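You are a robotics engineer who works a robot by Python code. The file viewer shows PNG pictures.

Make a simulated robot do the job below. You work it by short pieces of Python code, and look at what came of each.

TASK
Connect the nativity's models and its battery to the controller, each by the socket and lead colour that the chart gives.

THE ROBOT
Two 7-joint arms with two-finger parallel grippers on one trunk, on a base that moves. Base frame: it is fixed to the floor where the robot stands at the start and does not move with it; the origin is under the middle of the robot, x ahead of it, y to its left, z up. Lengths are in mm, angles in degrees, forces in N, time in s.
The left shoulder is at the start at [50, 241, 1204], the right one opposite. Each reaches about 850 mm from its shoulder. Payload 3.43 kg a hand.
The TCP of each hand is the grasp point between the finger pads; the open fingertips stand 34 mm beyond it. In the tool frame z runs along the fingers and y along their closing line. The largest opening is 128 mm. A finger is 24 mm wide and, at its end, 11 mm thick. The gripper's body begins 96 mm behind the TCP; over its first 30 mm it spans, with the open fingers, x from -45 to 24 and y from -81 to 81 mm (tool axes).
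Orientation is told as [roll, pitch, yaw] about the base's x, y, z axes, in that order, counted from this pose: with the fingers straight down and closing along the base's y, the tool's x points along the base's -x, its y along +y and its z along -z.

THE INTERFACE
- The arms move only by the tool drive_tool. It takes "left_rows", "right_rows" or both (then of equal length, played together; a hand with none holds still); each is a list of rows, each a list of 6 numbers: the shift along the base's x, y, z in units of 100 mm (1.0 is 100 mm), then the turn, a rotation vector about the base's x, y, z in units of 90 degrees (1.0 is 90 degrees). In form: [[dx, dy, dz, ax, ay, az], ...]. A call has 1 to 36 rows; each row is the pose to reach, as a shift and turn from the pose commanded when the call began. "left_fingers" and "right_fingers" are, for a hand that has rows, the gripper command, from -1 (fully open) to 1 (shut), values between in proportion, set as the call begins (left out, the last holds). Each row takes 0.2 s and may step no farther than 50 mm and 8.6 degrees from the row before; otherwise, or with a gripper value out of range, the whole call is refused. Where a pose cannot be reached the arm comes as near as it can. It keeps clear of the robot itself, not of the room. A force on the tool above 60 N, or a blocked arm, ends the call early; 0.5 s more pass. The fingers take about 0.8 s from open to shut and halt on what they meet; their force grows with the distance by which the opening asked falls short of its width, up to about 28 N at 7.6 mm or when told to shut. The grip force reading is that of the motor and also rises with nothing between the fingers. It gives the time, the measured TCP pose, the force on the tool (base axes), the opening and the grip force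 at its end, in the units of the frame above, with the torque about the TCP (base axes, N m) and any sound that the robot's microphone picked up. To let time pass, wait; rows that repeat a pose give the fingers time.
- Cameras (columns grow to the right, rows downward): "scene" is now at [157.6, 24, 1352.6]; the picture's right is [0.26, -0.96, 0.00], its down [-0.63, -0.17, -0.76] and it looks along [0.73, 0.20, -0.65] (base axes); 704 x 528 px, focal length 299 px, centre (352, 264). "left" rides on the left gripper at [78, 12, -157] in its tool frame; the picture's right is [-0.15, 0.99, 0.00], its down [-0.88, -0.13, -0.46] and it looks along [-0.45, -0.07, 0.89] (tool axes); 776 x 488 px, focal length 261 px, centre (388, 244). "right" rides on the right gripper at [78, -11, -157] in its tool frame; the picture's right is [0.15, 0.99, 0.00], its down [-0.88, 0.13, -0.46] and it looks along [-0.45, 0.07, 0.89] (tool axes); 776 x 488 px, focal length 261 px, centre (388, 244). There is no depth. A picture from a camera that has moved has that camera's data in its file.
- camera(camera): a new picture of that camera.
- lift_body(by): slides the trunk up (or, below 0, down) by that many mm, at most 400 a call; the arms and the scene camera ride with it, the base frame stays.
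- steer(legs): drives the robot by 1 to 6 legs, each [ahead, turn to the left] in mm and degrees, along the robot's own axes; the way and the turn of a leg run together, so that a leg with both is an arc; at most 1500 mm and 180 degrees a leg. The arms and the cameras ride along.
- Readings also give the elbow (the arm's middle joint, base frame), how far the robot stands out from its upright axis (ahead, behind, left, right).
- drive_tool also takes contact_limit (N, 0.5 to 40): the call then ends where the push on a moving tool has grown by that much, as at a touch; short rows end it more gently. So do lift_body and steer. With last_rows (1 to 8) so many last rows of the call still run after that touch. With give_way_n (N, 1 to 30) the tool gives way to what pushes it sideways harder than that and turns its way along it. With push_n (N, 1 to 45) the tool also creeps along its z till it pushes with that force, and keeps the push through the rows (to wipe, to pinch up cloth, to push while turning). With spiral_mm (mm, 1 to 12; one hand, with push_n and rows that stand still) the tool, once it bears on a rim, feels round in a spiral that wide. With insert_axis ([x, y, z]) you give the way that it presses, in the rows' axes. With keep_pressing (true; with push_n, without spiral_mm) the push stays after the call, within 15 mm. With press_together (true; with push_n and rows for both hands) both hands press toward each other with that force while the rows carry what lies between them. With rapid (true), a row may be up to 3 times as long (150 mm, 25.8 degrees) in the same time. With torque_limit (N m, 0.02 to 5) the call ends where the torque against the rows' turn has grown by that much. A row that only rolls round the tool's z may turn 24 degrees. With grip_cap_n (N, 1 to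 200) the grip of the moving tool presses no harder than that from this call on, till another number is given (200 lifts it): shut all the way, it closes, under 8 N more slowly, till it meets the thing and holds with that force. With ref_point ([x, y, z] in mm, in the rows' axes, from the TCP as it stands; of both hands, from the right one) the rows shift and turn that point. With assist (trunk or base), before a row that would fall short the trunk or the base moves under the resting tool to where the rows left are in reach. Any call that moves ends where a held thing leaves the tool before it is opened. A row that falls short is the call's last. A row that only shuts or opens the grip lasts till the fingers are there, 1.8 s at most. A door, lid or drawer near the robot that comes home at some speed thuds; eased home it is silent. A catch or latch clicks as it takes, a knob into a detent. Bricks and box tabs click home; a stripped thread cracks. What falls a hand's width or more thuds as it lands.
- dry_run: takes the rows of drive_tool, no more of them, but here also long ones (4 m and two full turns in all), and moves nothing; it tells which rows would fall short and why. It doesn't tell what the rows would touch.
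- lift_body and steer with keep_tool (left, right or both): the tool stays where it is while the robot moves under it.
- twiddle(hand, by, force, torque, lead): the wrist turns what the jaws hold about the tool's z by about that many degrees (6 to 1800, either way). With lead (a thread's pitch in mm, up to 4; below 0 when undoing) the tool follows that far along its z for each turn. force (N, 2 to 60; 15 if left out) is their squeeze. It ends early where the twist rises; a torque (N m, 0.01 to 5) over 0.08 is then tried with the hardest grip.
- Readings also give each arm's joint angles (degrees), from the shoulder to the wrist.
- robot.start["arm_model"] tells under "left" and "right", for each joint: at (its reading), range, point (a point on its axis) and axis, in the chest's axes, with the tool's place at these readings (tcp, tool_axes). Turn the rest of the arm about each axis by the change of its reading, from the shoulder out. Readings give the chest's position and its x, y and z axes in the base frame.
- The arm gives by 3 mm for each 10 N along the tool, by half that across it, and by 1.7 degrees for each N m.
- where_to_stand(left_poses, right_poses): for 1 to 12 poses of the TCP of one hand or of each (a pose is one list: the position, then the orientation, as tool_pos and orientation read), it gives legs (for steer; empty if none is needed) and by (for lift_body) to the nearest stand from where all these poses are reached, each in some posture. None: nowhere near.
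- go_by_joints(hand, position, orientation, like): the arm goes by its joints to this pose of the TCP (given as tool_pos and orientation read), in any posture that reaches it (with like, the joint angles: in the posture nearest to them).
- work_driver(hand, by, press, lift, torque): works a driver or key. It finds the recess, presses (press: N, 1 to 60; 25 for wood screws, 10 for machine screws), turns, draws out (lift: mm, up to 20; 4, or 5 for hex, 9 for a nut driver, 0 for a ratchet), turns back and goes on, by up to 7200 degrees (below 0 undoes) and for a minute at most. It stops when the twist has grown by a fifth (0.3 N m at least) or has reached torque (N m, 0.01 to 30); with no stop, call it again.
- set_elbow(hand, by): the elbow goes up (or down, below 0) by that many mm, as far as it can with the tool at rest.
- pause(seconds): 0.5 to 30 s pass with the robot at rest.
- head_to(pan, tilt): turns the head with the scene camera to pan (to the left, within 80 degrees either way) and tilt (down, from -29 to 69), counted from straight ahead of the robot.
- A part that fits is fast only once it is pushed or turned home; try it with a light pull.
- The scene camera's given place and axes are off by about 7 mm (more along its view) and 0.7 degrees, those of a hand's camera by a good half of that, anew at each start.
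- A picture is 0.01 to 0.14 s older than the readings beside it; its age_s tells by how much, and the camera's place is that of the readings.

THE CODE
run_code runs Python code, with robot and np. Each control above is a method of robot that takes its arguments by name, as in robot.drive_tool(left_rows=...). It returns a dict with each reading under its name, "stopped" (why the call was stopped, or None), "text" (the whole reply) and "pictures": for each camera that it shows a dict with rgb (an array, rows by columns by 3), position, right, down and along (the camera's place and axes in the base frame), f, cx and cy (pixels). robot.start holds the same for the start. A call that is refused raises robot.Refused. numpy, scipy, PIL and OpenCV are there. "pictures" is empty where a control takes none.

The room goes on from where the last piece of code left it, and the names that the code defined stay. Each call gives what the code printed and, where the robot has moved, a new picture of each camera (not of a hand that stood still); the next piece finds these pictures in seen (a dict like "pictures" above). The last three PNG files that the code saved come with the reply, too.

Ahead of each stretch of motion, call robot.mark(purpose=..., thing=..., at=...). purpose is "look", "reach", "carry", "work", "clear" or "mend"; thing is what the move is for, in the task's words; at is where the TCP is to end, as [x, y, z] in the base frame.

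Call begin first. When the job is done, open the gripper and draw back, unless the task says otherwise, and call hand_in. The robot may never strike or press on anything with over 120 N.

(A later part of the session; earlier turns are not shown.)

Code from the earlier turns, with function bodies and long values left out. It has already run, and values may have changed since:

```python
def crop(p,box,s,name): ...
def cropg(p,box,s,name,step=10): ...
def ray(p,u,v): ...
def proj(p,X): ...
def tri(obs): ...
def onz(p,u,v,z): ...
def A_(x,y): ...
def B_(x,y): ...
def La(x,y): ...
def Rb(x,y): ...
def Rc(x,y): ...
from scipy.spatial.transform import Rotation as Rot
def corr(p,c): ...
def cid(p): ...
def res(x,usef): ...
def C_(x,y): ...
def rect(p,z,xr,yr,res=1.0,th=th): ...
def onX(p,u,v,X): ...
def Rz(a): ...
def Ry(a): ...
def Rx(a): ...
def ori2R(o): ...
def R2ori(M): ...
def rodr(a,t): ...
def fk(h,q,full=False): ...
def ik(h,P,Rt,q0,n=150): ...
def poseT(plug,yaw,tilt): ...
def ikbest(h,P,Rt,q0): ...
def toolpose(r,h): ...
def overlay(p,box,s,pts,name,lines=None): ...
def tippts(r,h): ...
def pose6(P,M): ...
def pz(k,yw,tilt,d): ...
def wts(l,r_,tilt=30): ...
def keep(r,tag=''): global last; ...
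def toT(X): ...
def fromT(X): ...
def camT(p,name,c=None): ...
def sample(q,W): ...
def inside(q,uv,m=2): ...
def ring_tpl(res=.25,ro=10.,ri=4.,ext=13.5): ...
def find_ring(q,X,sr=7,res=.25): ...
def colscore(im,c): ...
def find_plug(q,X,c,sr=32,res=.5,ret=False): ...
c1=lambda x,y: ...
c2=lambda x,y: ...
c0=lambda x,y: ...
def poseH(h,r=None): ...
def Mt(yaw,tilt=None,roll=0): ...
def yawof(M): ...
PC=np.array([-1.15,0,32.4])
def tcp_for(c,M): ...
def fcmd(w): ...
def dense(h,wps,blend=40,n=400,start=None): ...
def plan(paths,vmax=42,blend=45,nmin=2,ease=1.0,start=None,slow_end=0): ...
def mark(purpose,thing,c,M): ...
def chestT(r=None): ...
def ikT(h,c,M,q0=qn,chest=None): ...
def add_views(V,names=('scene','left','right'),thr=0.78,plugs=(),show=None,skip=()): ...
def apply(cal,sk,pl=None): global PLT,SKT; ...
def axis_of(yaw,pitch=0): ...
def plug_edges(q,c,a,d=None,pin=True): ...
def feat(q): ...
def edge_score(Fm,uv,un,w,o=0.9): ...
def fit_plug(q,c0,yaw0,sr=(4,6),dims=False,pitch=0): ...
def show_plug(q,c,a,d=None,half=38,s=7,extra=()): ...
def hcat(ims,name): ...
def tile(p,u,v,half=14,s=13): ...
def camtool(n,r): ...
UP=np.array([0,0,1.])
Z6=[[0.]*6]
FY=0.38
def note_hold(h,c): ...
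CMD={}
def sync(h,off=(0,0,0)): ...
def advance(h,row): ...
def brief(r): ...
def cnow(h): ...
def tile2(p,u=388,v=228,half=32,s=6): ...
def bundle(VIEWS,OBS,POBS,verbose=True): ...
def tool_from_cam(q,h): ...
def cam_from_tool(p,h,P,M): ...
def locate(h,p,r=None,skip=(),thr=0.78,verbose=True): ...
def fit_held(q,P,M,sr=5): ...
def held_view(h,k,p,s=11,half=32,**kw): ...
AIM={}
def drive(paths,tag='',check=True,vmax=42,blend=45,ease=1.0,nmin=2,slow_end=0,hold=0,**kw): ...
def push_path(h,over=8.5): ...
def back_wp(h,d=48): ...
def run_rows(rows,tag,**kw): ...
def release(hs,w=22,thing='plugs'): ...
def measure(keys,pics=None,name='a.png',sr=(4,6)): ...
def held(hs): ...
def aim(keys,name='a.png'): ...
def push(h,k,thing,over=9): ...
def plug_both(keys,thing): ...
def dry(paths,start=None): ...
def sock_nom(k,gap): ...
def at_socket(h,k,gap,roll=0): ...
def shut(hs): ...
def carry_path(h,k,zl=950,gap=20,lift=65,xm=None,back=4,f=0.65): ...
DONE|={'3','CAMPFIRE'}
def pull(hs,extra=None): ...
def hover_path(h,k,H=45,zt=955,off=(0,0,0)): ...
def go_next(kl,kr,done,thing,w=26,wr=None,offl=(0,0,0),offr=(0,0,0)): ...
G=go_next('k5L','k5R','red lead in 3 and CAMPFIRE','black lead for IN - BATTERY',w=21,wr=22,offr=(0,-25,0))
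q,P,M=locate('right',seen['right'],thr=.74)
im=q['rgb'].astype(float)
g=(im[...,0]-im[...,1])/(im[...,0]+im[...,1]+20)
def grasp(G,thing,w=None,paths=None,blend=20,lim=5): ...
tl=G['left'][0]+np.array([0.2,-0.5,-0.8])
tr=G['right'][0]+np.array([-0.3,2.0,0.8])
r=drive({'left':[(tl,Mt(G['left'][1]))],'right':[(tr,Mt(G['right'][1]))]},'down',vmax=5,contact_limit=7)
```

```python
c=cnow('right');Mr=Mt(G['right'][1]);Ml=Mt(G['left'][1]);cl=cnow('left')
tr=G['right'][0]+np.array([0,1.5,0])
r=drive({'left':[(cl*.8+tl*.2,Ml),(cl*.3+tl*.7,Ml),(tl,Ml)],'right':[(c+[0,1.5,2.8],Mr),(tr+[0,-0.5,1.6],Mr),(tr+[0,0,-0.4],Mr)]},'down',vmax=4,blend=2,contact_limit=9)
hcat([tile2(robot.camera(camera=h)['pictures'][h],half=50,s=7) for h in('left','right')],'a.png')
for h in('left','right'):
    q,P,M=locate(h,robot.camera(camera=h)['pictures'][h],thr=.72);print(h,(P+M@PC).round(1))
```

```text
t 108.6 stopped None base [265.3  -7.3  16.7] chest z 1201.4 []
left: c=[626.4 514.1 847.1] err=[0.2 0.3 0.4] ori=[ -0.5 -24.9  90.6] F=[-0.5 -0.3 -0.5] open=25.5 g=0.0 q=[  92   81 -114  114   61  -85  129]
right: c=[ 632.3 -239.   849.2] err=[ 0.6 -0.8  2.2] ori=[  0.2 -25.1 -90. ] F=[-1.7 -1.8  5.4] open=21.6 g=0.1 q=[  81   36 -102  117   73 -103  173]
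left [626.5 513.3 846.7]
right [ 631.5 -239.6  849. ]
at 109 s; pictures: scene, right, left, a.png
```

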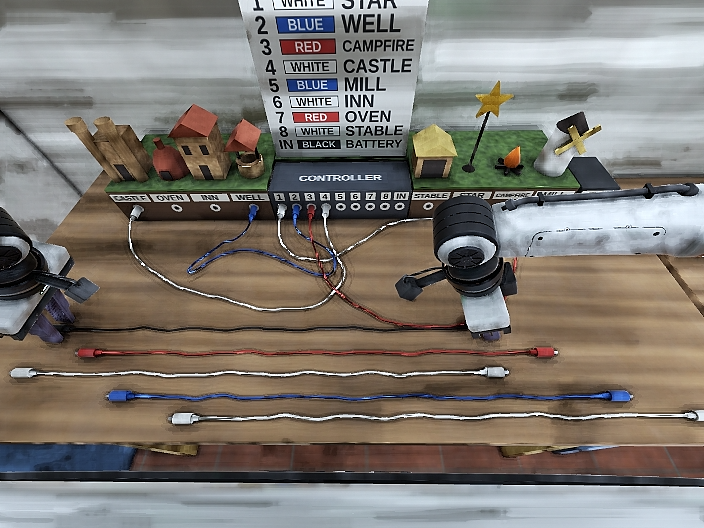

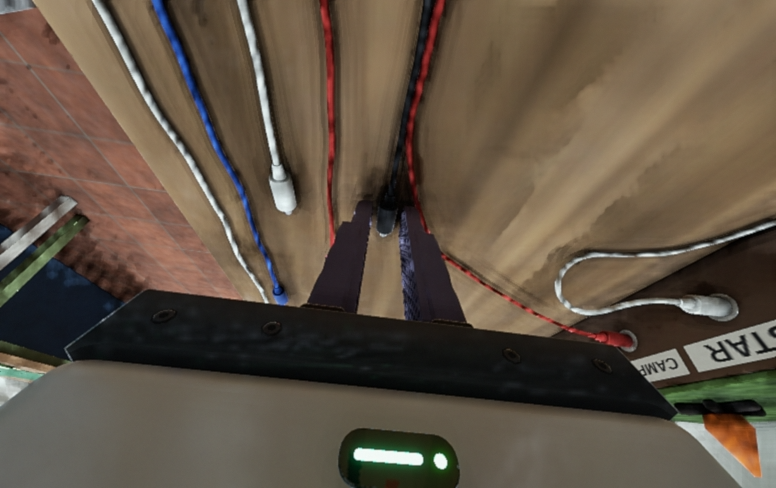

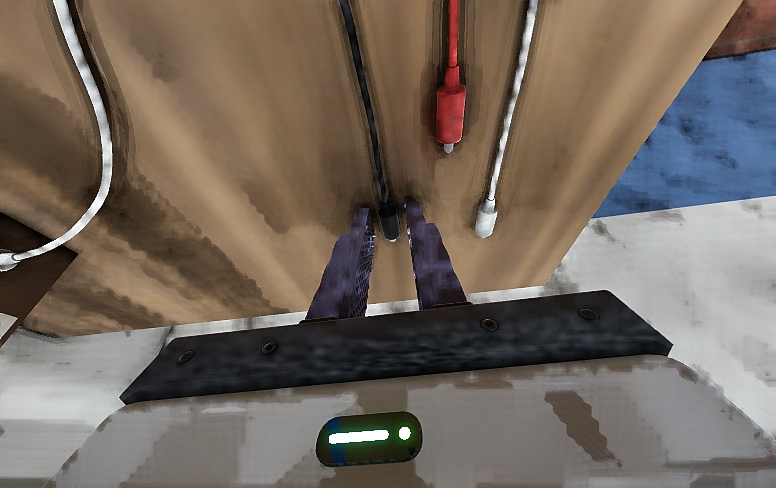

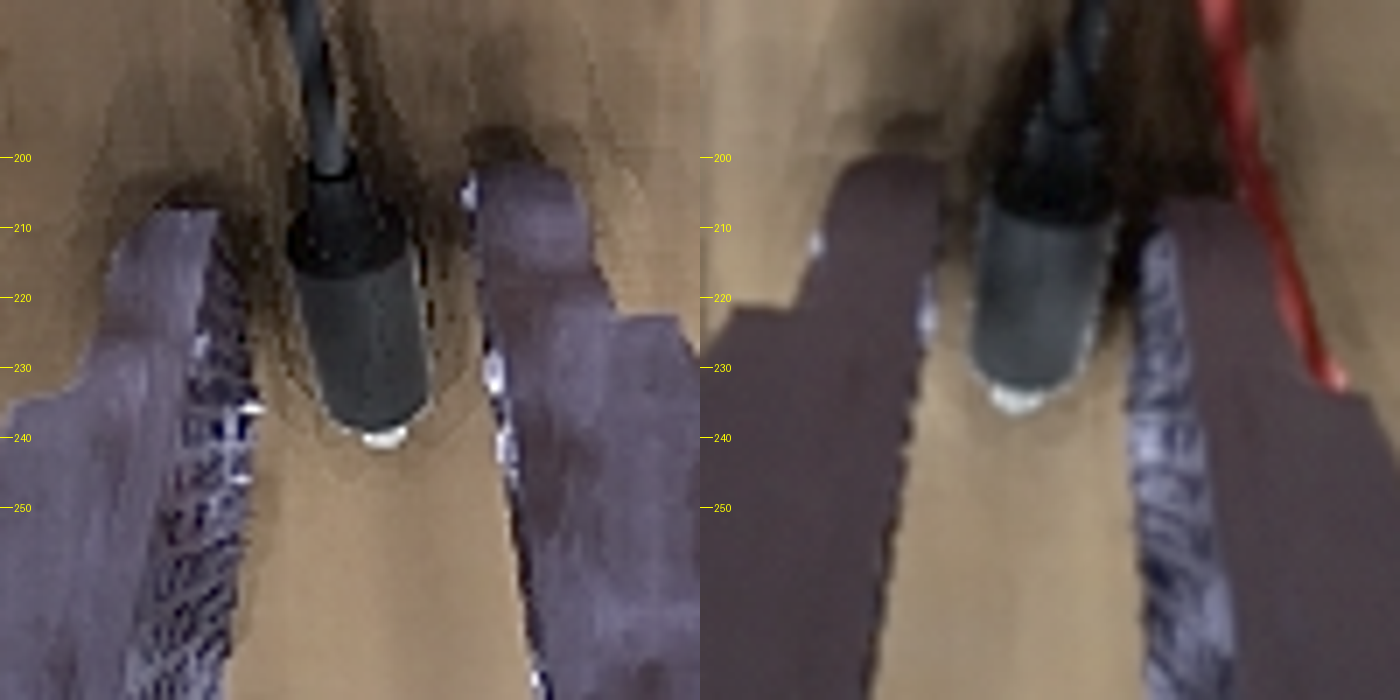

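```python
d=fromT(np.array([-1.2,1.5,0]))/100
r=run_rows({'left_rows':Z6*3,'right_rows':[[float(d[0]),float(d[1]),0,0,0,0]]*3},'narrow',left_fingers=1,right_fingers=fcmd(16.5))
hcat([tile2(robot.camera(camera=h)['pictures'][h],half=50,s=7) for h in('left','right')],'a.png')
q,P,M=locate('right',robot.camera(camera='right')['pictures']['right'],thr=.72);print((P+M@PC).round(1))
```

```text
t 109.3 stopped None base [265.3  -7.3  16.7] chest z 1201.5 []
left: c=[625.8 513.9 846.8] err=[-0.4  0.1  0.1] ori=[ -0.1 -24.9  90.6] F=[-1.5  0.5  2. ] open=12.3 g=27.7 q=[  92   81 -114  114   61  -85  129]
right: c=[ 630.8 -237.3  849.6] err=[ 0.4 -0.7  2.5] ori=[  0.2 -24.8 -90.1] F=[ 0.7 -0.4  5. ] open=16.8 g=0.8 q=[  79   36 -100  117   72 -105  173]
[ 630.9 -237.7  849.2]
at 109 s; pictures: scene, right, left, a.png
```

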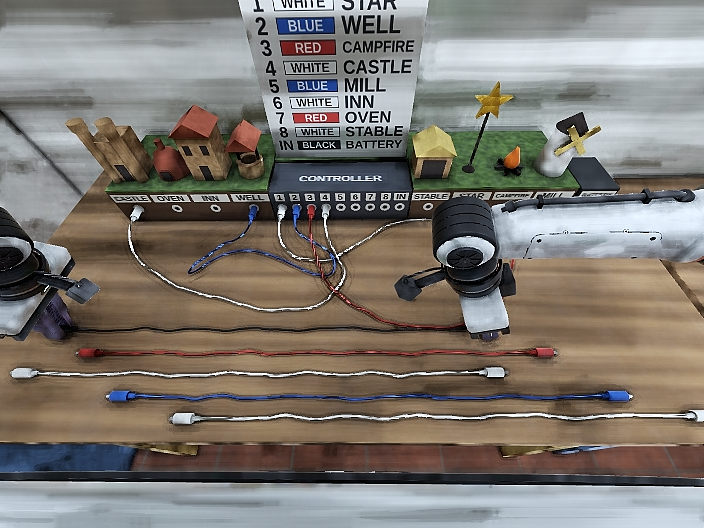

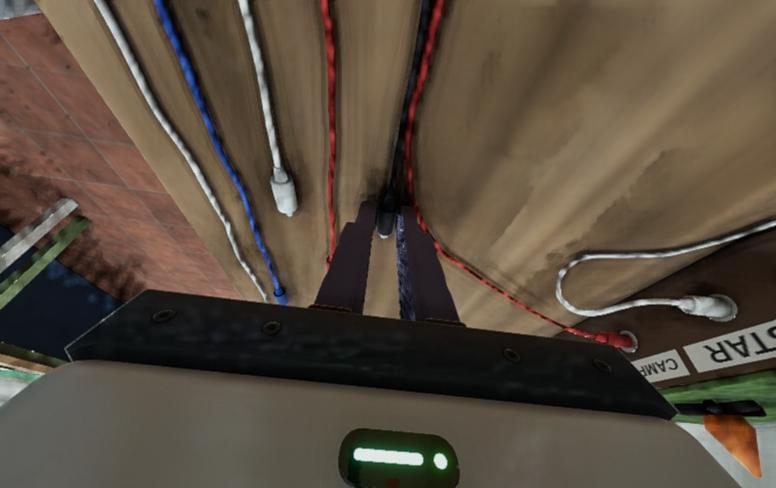

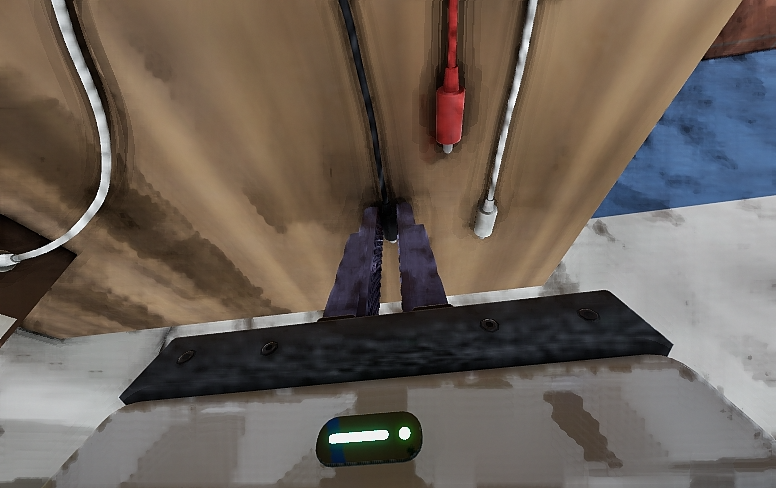

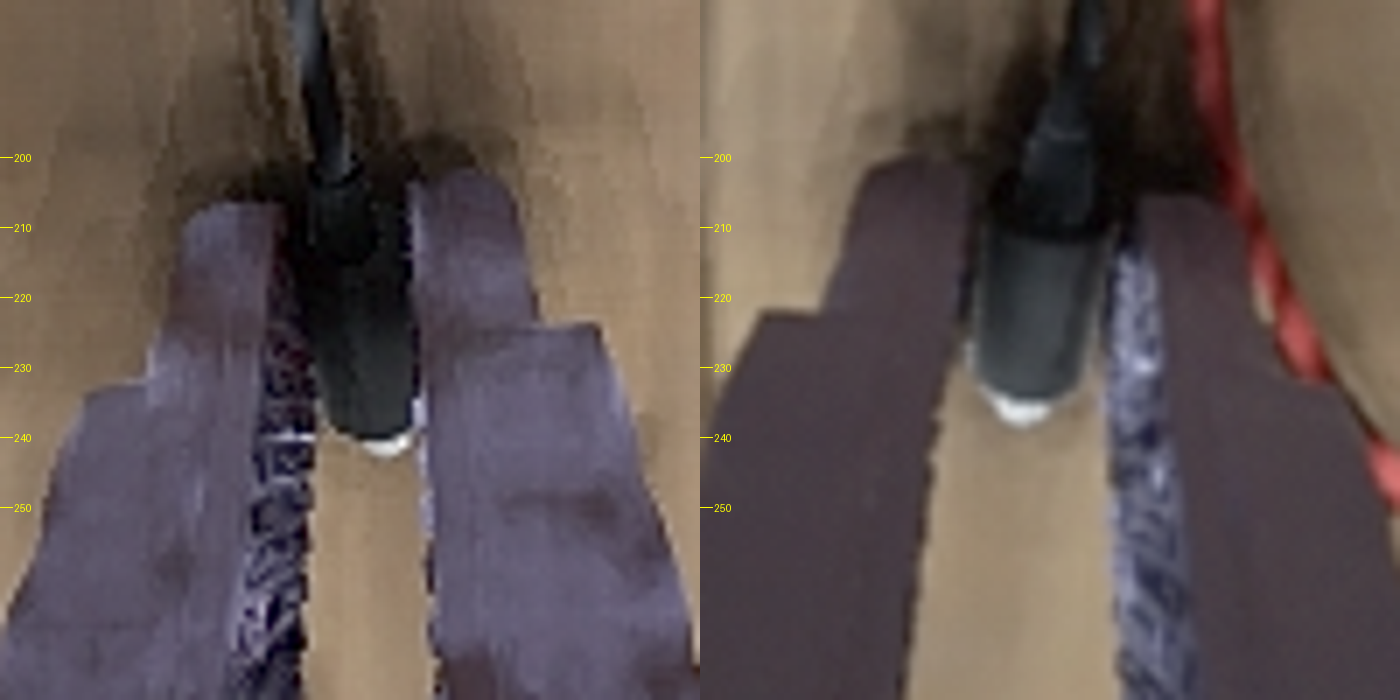

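```python
c=cnow('right');Mr=CMD['right'][1]
mark('mend','black lead, right plug: finger off the red cable',c+[-4.5,0,0],Mr)
r=drive({'right':[(c+[0,0,4],Mr),(c+[-5,0,4],Mr),(c+[-5,0,-0.5],Mr)]},'off cable',vmax=3,blend=1.5,contact_limit=9)
tile2(robot.camera(camera='right')['pictures']['right'],half=50,s=7).save('a.png')
q,P,M=locate('right',robot.camera(camera='right')['pictures']['right'],thr=.72);print((P+M@PC).round(1))
```

```text
t 111.2 stopped None base [265.3  -7.3  16.7] chest z 1201.4 []
left: c=[626.4 514.  846.8] err=[0.2 0.2 0.1] ori=[ -0.5 -24.9  90.6] F=[-0.  -0.1  2.2] open=12.2 g=27.7 q=[  92   81 -114  114   60  -85  129]
right: c=[ 624.3 -237.5  847. ] err=[-1.2 -0.8  0.4] ori=[ -0.2 -24.8 -89.8] F=[-1.1  0.9  0.1] open=16.4 g=0.0 q=[  76   37  -97  118   70 -106  172]
[ 624.7 -237.1  847. ]
at 111 s; pictures: scene, right, a.png
```

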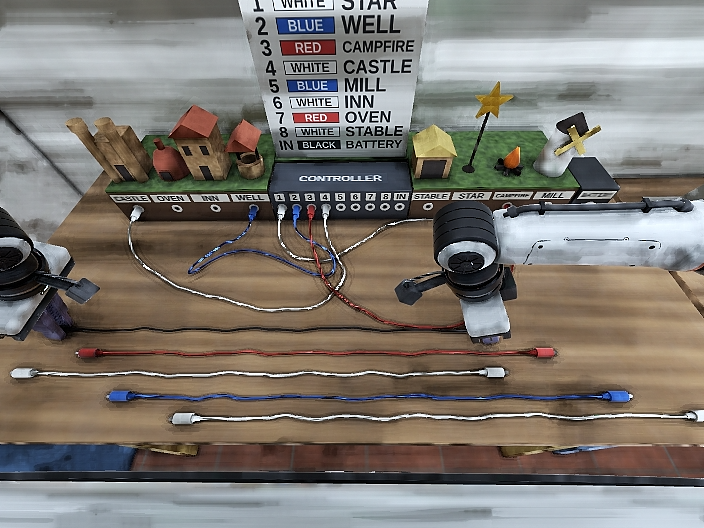

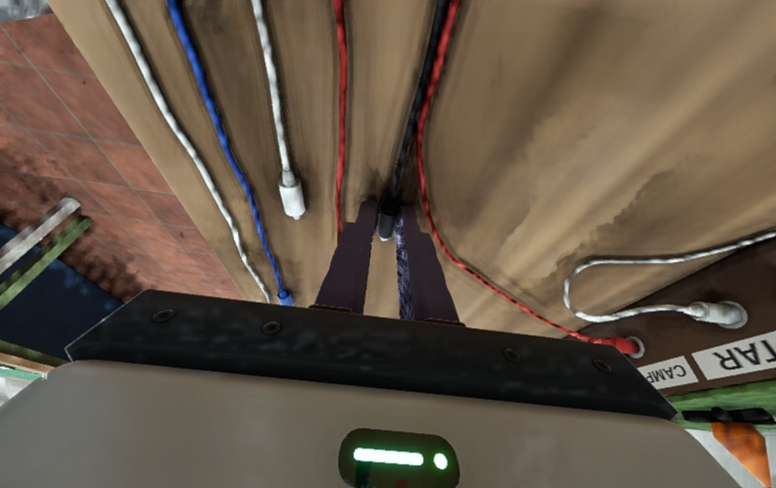

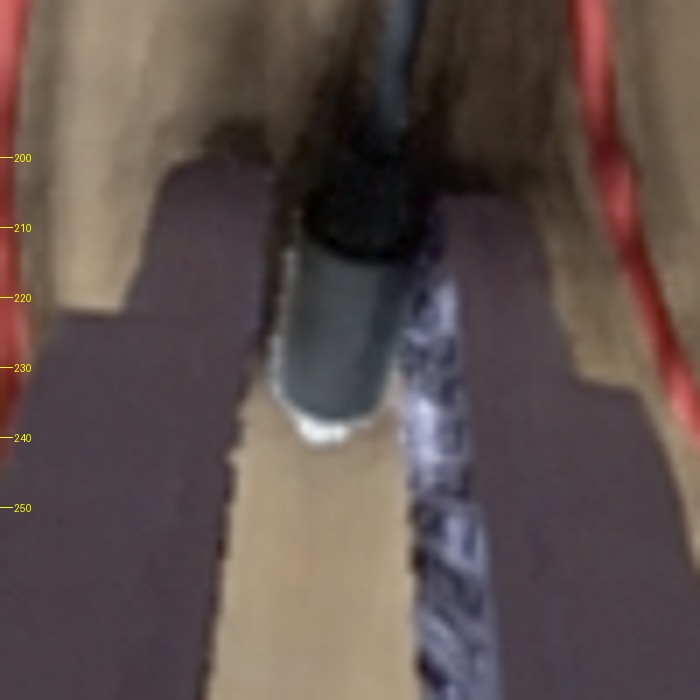

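```python
mark('reach','black lead for IN - BATTERY',cnow('right'),CMD['right'][1])
r=keep(robot.drive_tool(right_rows=Z6*2,right_fingers=1),'close');brief(r)
r=held(['left','right'])
```

```text
t 112.1 stopped None base [265.3  -7.3  16.7] chest z 1201.4 []
left: c=[626.3 514.1 846.8] err=[0.1 0.3 0.2] ori=[ -0.3 -25.1  90.5] F=[-0.1  0.1  2.2] open=12.2 g=28.1 q=[  92   81 -114  114   60  -85  129]
right: c=[ 624.2 -237.7  847. ] err=[-1.2 -1.   0.4] ori=[ -0.2 -24.8 -89.8] F=[-1.2 -0.1 -0.2] open=12.6 g=28.0 q=[  76   37  -97  118   70 -106  172]
left plug [626.4 515.6 847.5] hand c [626.5 513.3 846.5] held [-3.7 -0.  32.5]
right plug [ 624.7 -239.1  847.5] hand c [ 624.7 -237.3  847. ] held [-3.   0.  32.7]
at 112 s; pictures: scene, right, b.png
```

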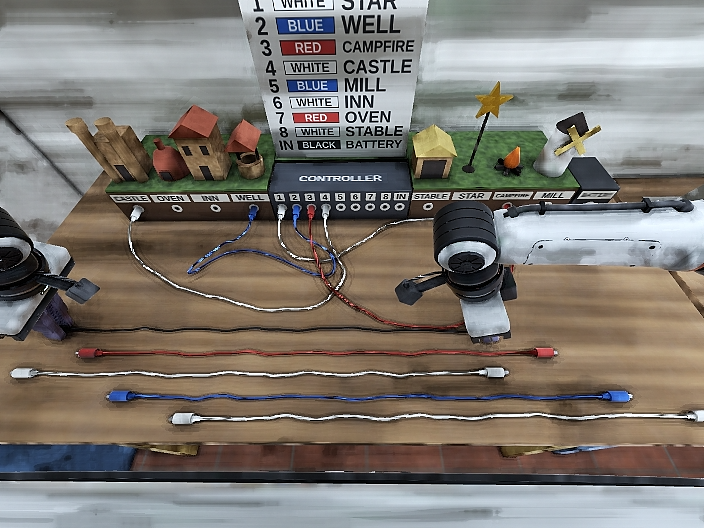

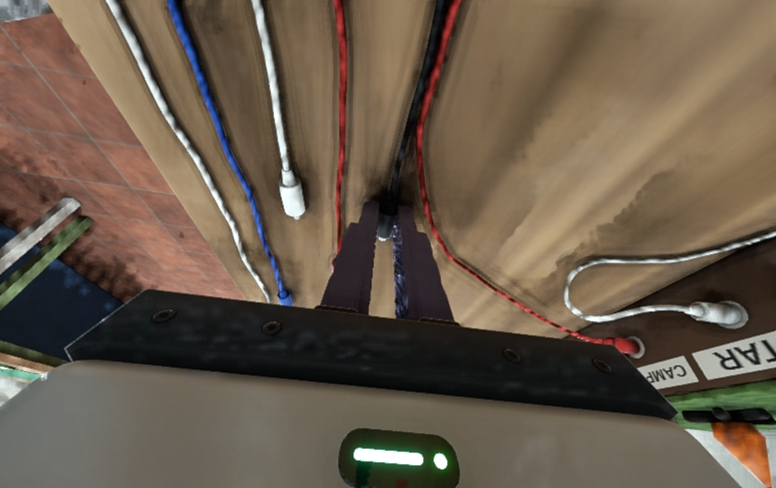

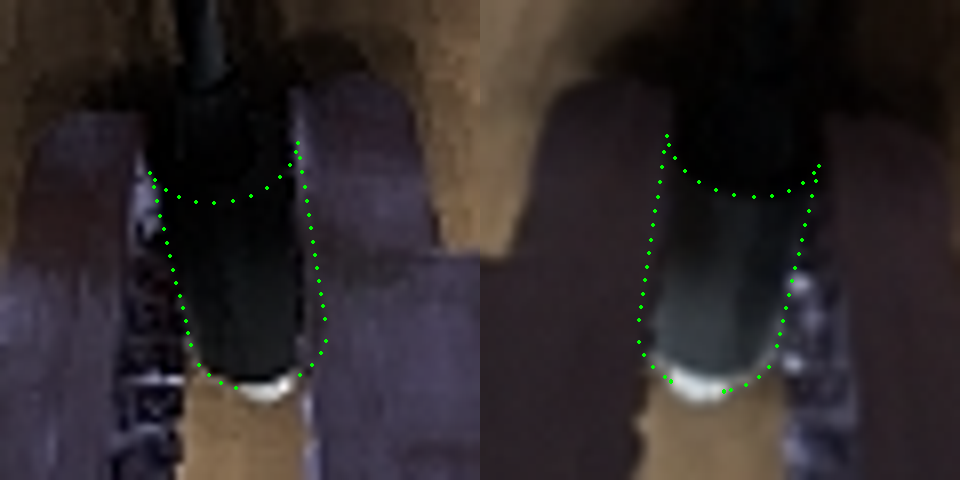

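```python
cl,cr=cnow('left'),cnow('right');tl=at_socket('left','IN',20);tr=at_socket('right','BATTERY',20)
pa={'left':[(cl+[-2,-16,95],Mt(88)),(np.array([785,255,985.]),Mt(72)),(np.array([822,10,965.]),Mt(25)),(tl[0]+[-17,0,27],Mt(FY)),tl],
    'right':[(cr+[-2,-4,95],Mt(-86)),(np.array([790,-455,985.]),Mt(-72)),(np.array([822,-495,965.]),Mt(-25)),(tr[0]+[-17,0,27],Mt(FY)),tr]}
def sep(pa):
    rows=plan(pa,start=CMD,vmax=38,blend=36);out=[]
    for a,b in zip(rows['left_rows'],rows['right_rows']):
        e=[]
        for h,x in(('left',a),('right',b)):
            P,M=CMD[h];M2=Rot.from_rotvec(np.radians(toT(np.array(x[3:])*90))).as_matrix()@M;e.append(P+toT(np.array(x[:3])*100)+M2@PC)
        out.append(round(np.linalg.norm(e[0]-e[1])))
    return out
print(np.linalg.norm(cl-cr).round(),sep(pa))
mark('carry','black lead to IN and BATTERY',*tl)
r=drive(pa,'carry k5',vmax=38,slow_end=1,blend=36)
if r: aim({'left':'IN','right':'BATTERY'})
```

```text
750.0 [749, 745, 740, 736, 733, 729, 726, 722, 719, 715, 711, 693, 664, 635, 606, 576, 547, 518, 490, 464, 438, 413, 406, 406]
t 117.5 stopped None base [265.3  -7.3  16.7] chest z 1203.2 []
left: c=[ 863.8 -103.7  879.6] err=[1.3 0.7 0.2] ori=[ -0.4 -24.9   0.4] F=[-0.4  0.6  0.4] open=12.2 g=28.3 q=[  86  -11 -102   56   69  -70   74]
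right: c=[ 864.1 -511.   881. ] err=[-1.5 -0.2  1.2] ori=[ -0.  -25.    0.6] F=[ 0.8 -0.4 -0.9] open=12.6 g=28.4 q=[  93   66 -110   73   93  -49    7]
 locate left ['5', '6', '7', 'STABLE', 'MILL'] shift [ 0.5  -0.53 -0.57 -0.13  0.01 -0.01] res px 0.18
left IN tip - socket [-9.1 -0.7 -0.3] axis [ 1.     0.003 -0.002]
 locate right ['MILL'] shift [ 0.37 -1.13 -0.08 -0.01 -0.   -0.03] res px 0.04
right BATTERY tip - socket [-11.9  -1.9   0.8] axis [1.    0.009 0.005]
at 117 s; pictures: scene, right, left, a.png
```

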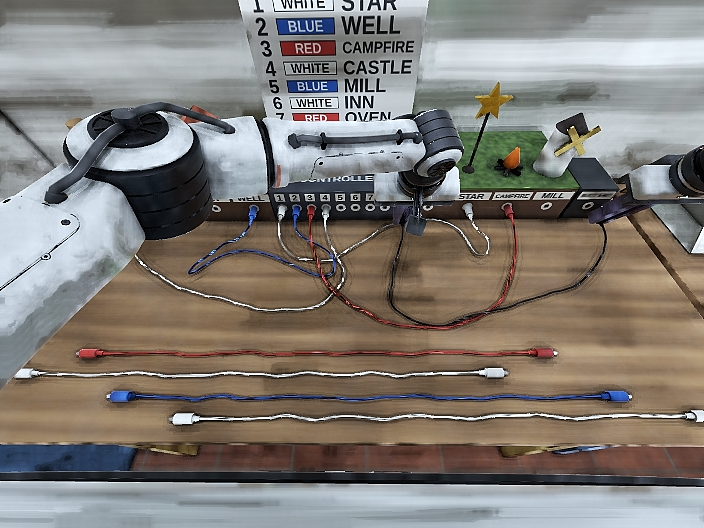

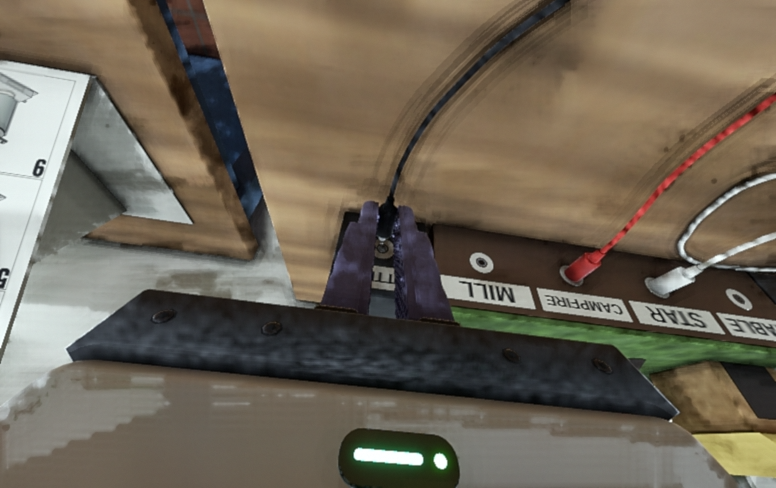

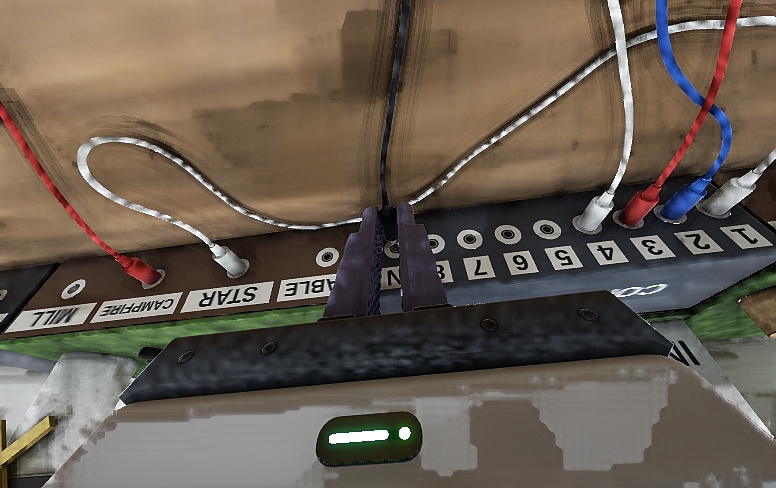

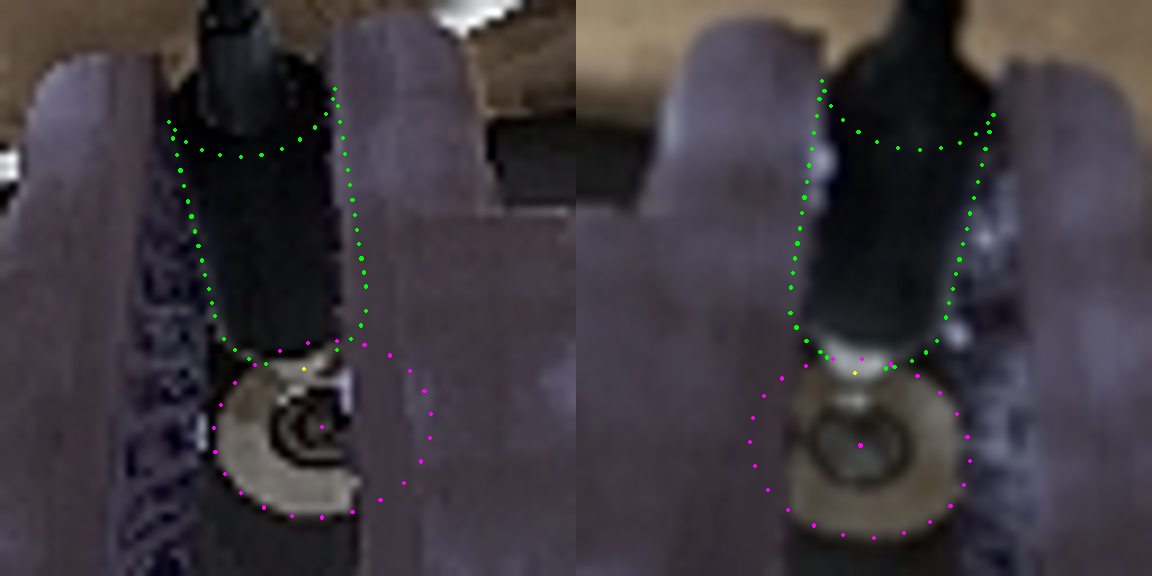

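```python
AIM['left'][0]-=0.7;AIM['right'][0]-=0.7
ok=plug_both({'left':'IN','right':'BATTERY'},'black lead')
```

```text
t 119.4 stopped None base [265.2  -7.3  16.7] chest z 1203.2 ['heard: snap']
left: c=[ 883.8 -103.2  879.1] err=[-7.   0.4 -0.5] ori=[ -0.2 -24.1   0.5] F=[-13.7   2.8   0. ] open=12.2 g=28.3 q=[  85  -14 -100   46   70  -69   67]
right: c=[ 862.  -511.8  881.6] err=[-3.6 -1.   1.8] ori=[ -0.1 -25.1   0.6] F=[-0.2 -0.1 -0.5] open=12.6 g=27.6 q=[  93   66 -110   73   93  -49    7]
== IN snap
t 121.6 stopped None base [265.2  -7.3  16.7] chest z 1202.2 ['heard: snap']
left: c=[ 883.8 -103.2  879. ] err=[-7.   0.3 -0.6] ori=[ -0.2 -24.1   0.3] F=[-10.2   3.6  -2.2] open=12.2 g=27.7 q=[  85  -14 -100   46   70  -69   66]
right: c=[ 887.5 -509.2  881.2] err=[-9.2 -0.6  2.1] ori=[ -0.1 -24.    0.6] F=[-14.5   1.4   3. ] open=12.6 g=27.7 q=[  91   60 -108   64   97  -51    3]
== BATTERY snap
t 123.3 stopped None base [265.3  -7.3  16.7] chest z 1202.7 []
left: c=[ 884.8 -104.2  879.3] err=[ 4.  -0.6 -0.3] ori=[ -0.3 -25.3   0.2] F=[ 5.  -0.7 -0.6] open=12.2 g=28.0 q=[  85  -12 -101   50   69  -69   69]
right: c=[ 888.2 -510.1  879.9] err=[ 4.9 -1.4  0.9] ori=[ -0.2 -25.8   0.4] F=[ 7.2 -1.7 -0.1] open=12.6 g=28.2 q=[  91   63 -108   68   94  -49    5]
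left mean force [ 3.5 -1.3 -2.5]
right mean force [ 6.8 -1.2 -0.2]
 locate left ['5', '6', '7', 'STABLE', 'MILL'] shift [-0.09  0.46 -0.89 -0.06  0.01  0.09] res px 0.18
left IN tip - socket [11.2  0.1 -0.8] axis [1.    0.003 0.006]
 locate right ['MILL'] shift [ 0.05 -1.03 -0.51 -0.03  0.01 -0.01] res px 0.03
right BATTERY tip - socket [11.7  0.2  0.1] axis [1.    0.007 0.018]
at 123 s; pictures: scene, right, left, a.png
```

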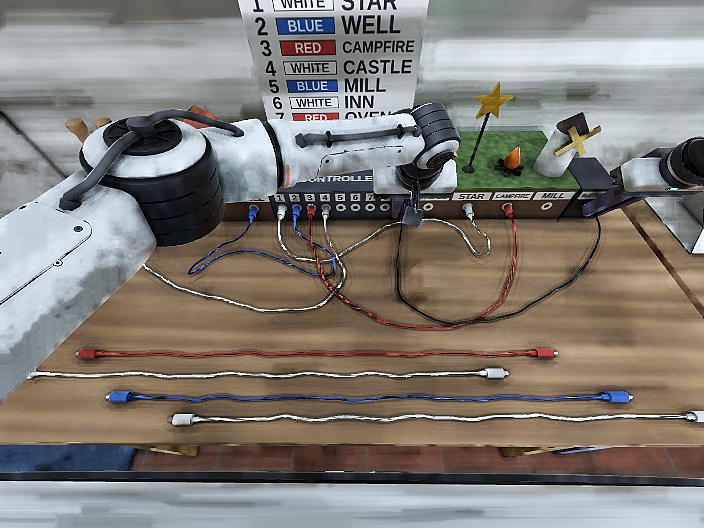

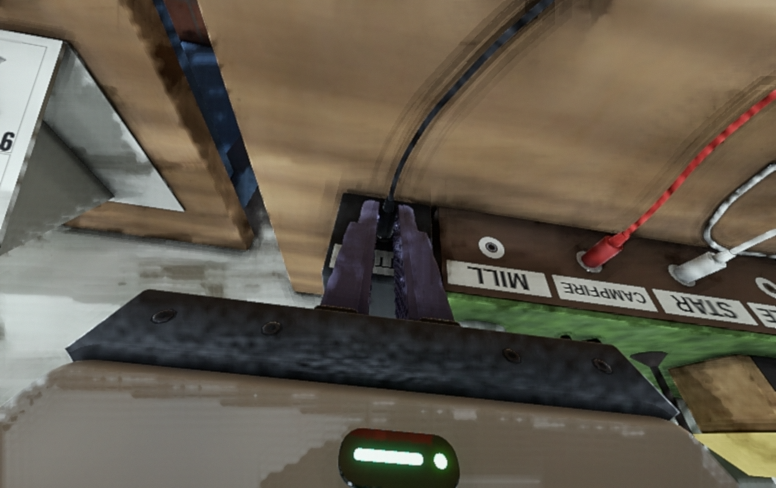

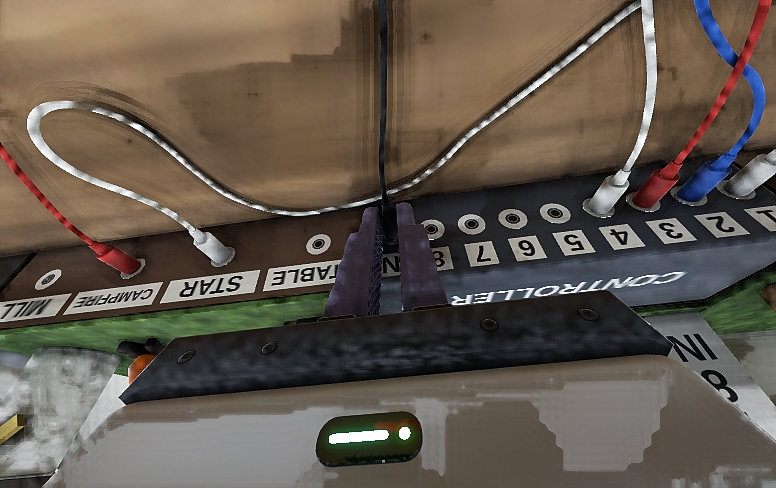

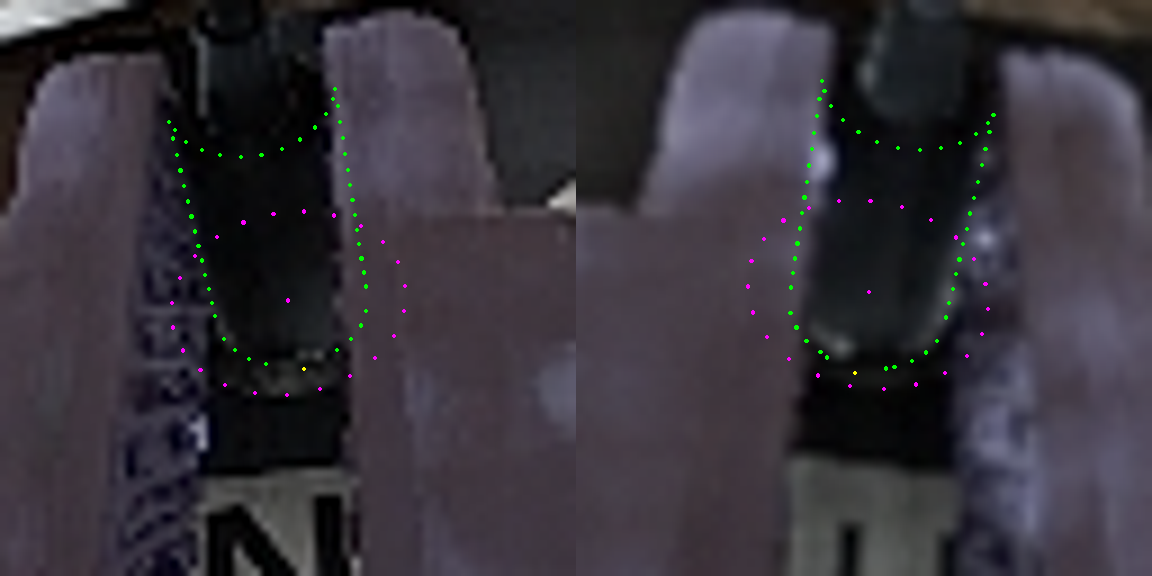

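```python
DONE|={'IN','BATTERY'}
G=go_next('r4L','r4R','black lead in IN and BATTERY','red lead for 7 - OVEN',w=25,wr=25)
```

```text
t 125.2 stopped None base [265.3  -7.3  16.7] chest z 1203.1 []
left: c=[ 884.9 -104.3  879.3] err=[ 4.1 -0.7 -0.3] ori=[ -0.3 -25.3   0.2] F=[ 0.1 -0.1  0. ] open=25.2 g=0.0 q=[  85  -13 -100   49   69  -69   69]
right: c=[ 888.3 -509.3  880.9] err=[ 5.  -0.6  1.8] ori=[ -0.2 -26.    0.4] F=[ 0.8  0.2 -0.4] open=24.6 g=0.1 q=[  91   63 -107   68   94  -49    5]
t 129.4 stopped None base [265.3  -7.3  16.7] chest z 1202.0 []
left: c=[583.4 435.5 892.6] err=[-0.5 -0.2  0.1] ori=[ -0.5 -24.9  90.3] F=[ 0.8 -0.2  0.7] open=25.2 g=0.1 q=[  90   81 -105  132   64  -98  142]
right: c=[ 585.2 -316.1  892.3] err=[-3.7 -0.2 -0.2] ori=[ -0.2 -25.  -89.6] F=[-0.   0.6 -0.6] open=24.6 g=0.1 q=[  94   54 -110  133   76 -101  170]
left r4L [583.7 435.9 847.5] yaw 90.6 score 42 moved [-0.2  0.2  0. ] hand-cmd [-1.4 -0.5  0.1]
right r4R [ 588.8 -314.9  847.5] yaw -91.4 score 31 moved [-0.   0.9  0. ] hand-cmd [-3.  -0.  -0.3]
at 129 s; pictures: scene, right, left, a.png
```

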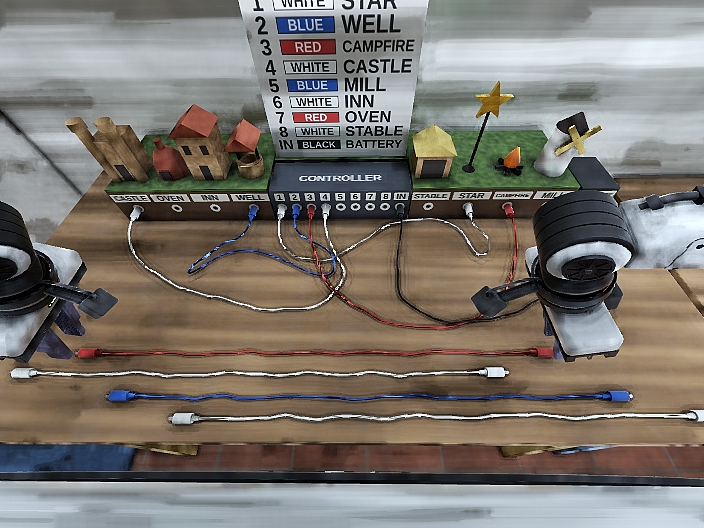

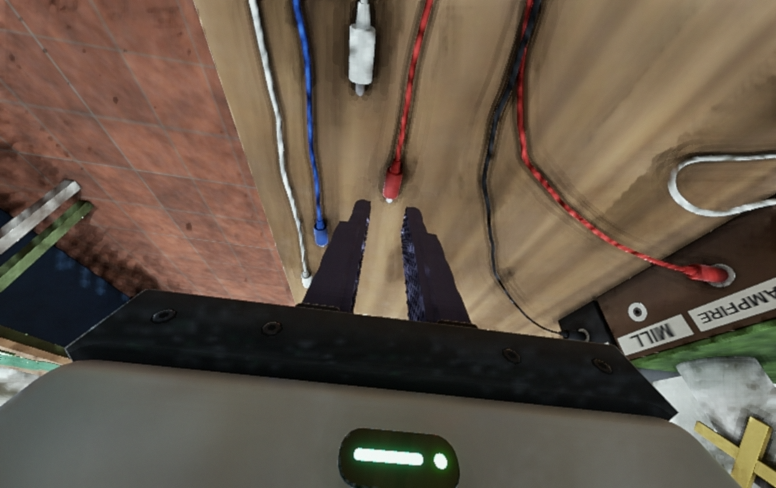

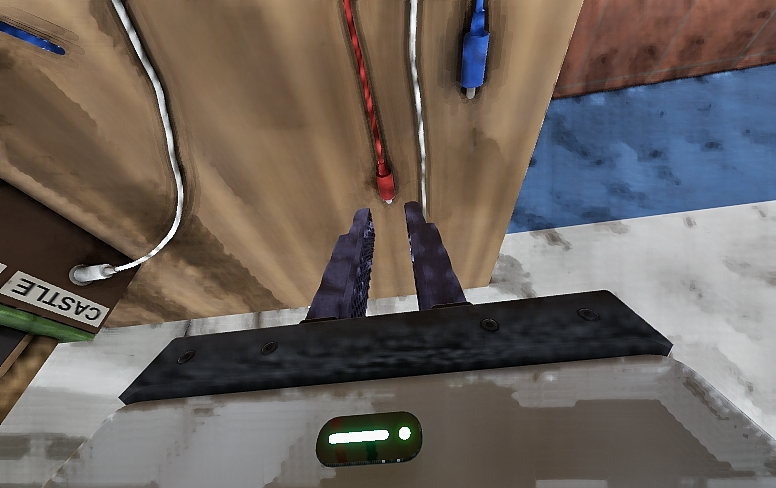

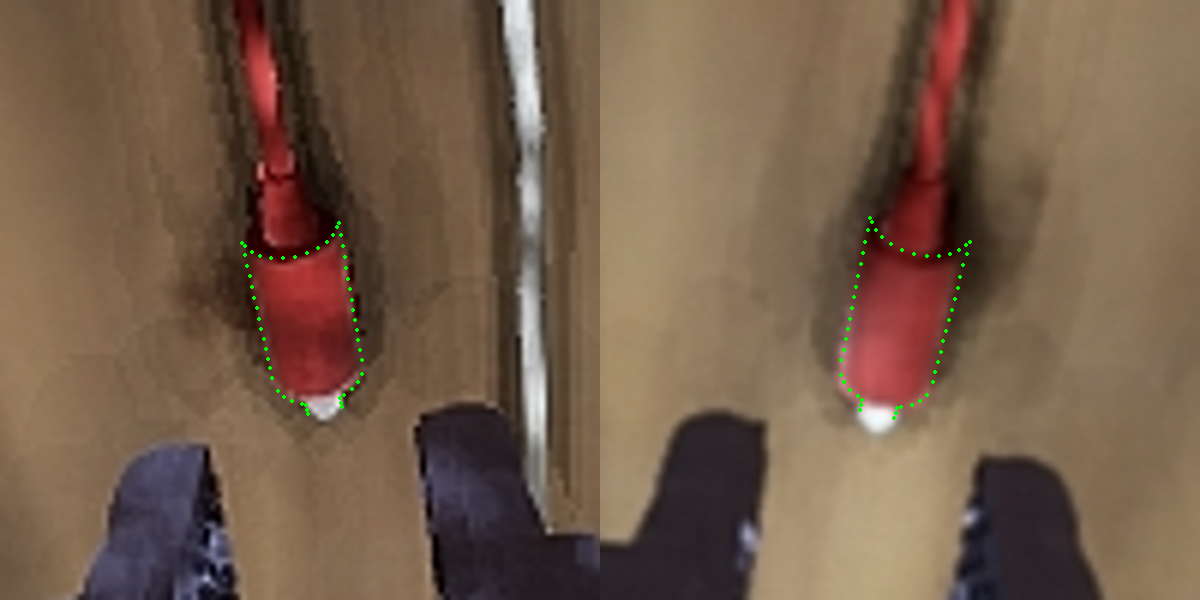

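```python
CMD['right']=(CMD['right'][0]+np.array([-2.,0,0]),CMD['right'][1])
G['right']=(G['right'][0],-90.,G['right'][2]+np.array([2.,0,0]))
if grasp(G,'red lead for 7 - OVEN',lim=6): r=shut(['left','right'])
```

```text
t 131.6 stopped None base [265.3  -7.3  16.7] chest z 1206.2 []
left: c=[584.3 436.  848.1] err=[-0.1  0.3  1.4] ori=[ -0.4 -25.1  90.8] F=[-0.4  0.5  0.6] open=25.2 g=0.2 q=[  85   78 -110  128   58  -92  146]
right: c=[ 589.6 -315.1  847.8] err=[ 0.3 -0.7  1. ] ori=[ -0.3 -25.  -90.1] F=[-0.  -0.8 -0.8] open=24.6 g=0.0 q=[  88   52 -113  129   69  -97  171]
t 132.6 stopped None base [265.3  -7.3  16.7] chest z 1206.2 []
left: c=[584.3 436.  848. ] err=[-0.1  0.3  1.3] ori=[ -0.4 -25.1  90.8] F=[-0.5  0.1  0.5] open=12.6 g=28.2 q=[  85   78 -110  128   58  -92  146]
right: c=[ 589.4 -316.1  848.8] err=[ 0.1 -1.7  2. ] ori=[ -0.3 -25.  -90.1] F=[-0.1  0.5  0.5] open=12.7 g=28.5 q=[  88   52 -113  129   69  -97  171]
left plug [584.4 435.8 847.5] hand c [584.4 435.8 847.9] held [-1.  -0.  32.7]
 locate right ['MILL'] shift [-0.12  0.04 -0.52  0.03  0.08 -0.  ] res px 0.03
right plug [ 589.7 -317.3  847.5] hand c [ 589.7 -314.9  848. ] held [-3.1 -0.  33.9]
at 133 s; pictures: scene, right, left, b.png
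```

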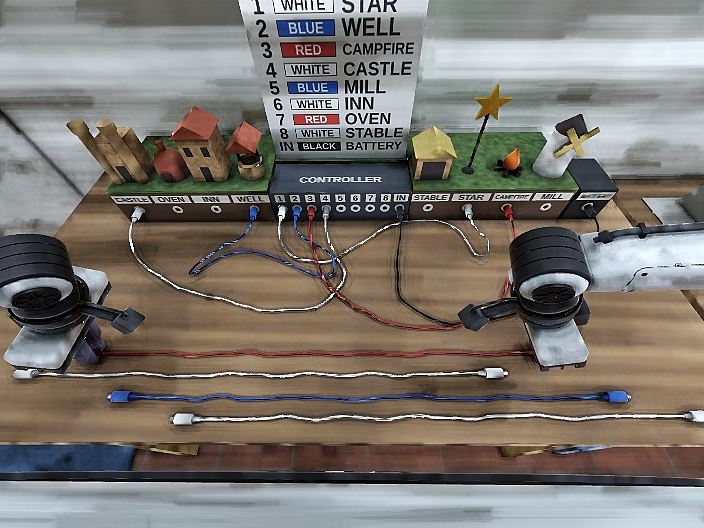

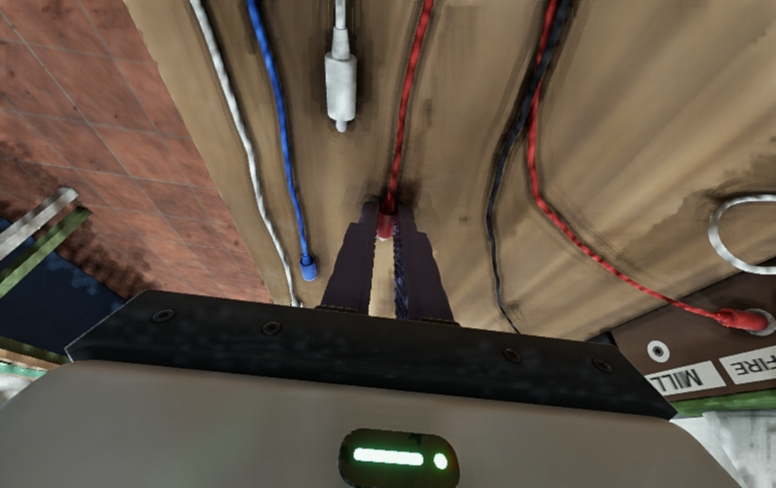

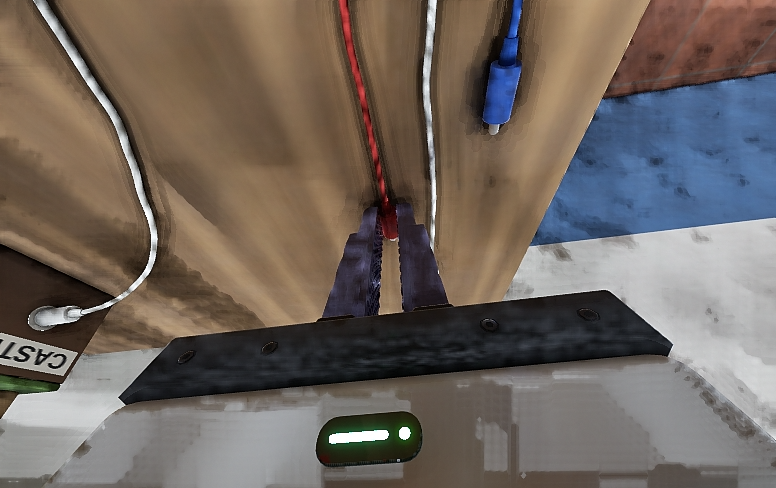

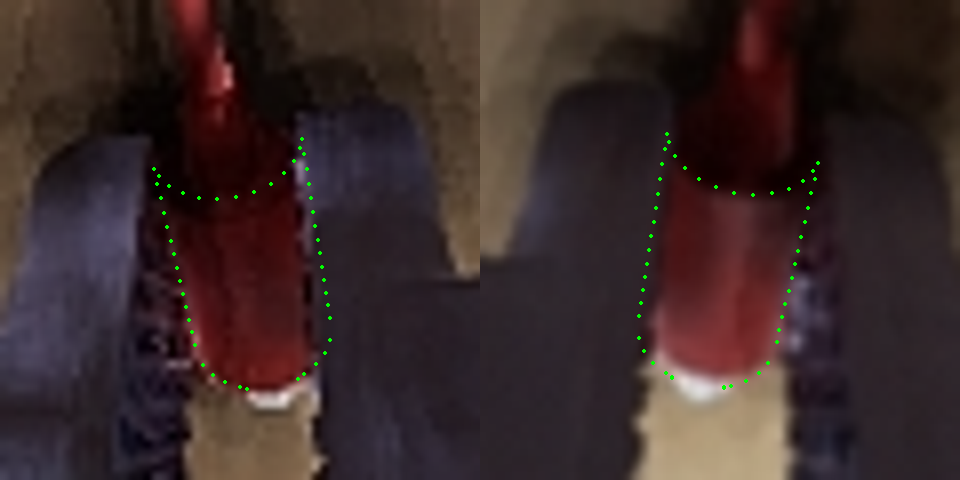

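```python
pa={'left':carry_path('left','OVEN',zl=985,lift=90,back=-8),'right':carry_path('right','7',zl=985,lift=90,back=-8)}
print(sep(pa))
mark('carry','red lead to OVEN and socket 7',*pa['left'][-1])
r=drive(pa,'carry r4',vmax=38,slow_end=1,blend=36)
if r: aim({'left':'OVEN','right':'7'})
```

```text
[747, 740, 732, 711, 687, 662, 638, 613, 588, 564, 539, 516, 494, 473, 451, 430, 424, 424]
t 136.9 stopped None base [265.3  -7.3  16.7] chest z 1206.0 []
left: c=[860.1 383.5 880.4] err=[-1.5  0.1 -0.3] ori=[ -0.2 -25.1   0.4] F=[-0.3 -0.4  0.3] open=12.6 g=28.2 q=[  89   62 -103   89   76  -54   34]
right: c=[862.3 -40.3 880.9] err=[0.3 0.1 0.1] ori=[ -0.3 -24.7   0.6] F=[-0.9  0.4 -0.3] open=12.7 g=27.2 q=[  90   14 -105   83   67  -68   76]
 locate left ['INN'] shift [-0.06 -0.38  0.16 -0.01 -0.   -0.01] res px 0.02
left OVEN tip - socket [-11.2  -1.1   0.1] axis [1.    0.006 0.002]
 locate right ['INN', '5', 'STABLE'] shift [-0.22 -0.23 -0.85 -0.    0.02  0.09] res px 0.06
right 7 tip - socket [-10.   -0.7  -0.3] axis [ 1.     0.01  -0.004]
at 137 s; pictures: scene, right, left, a.png
```

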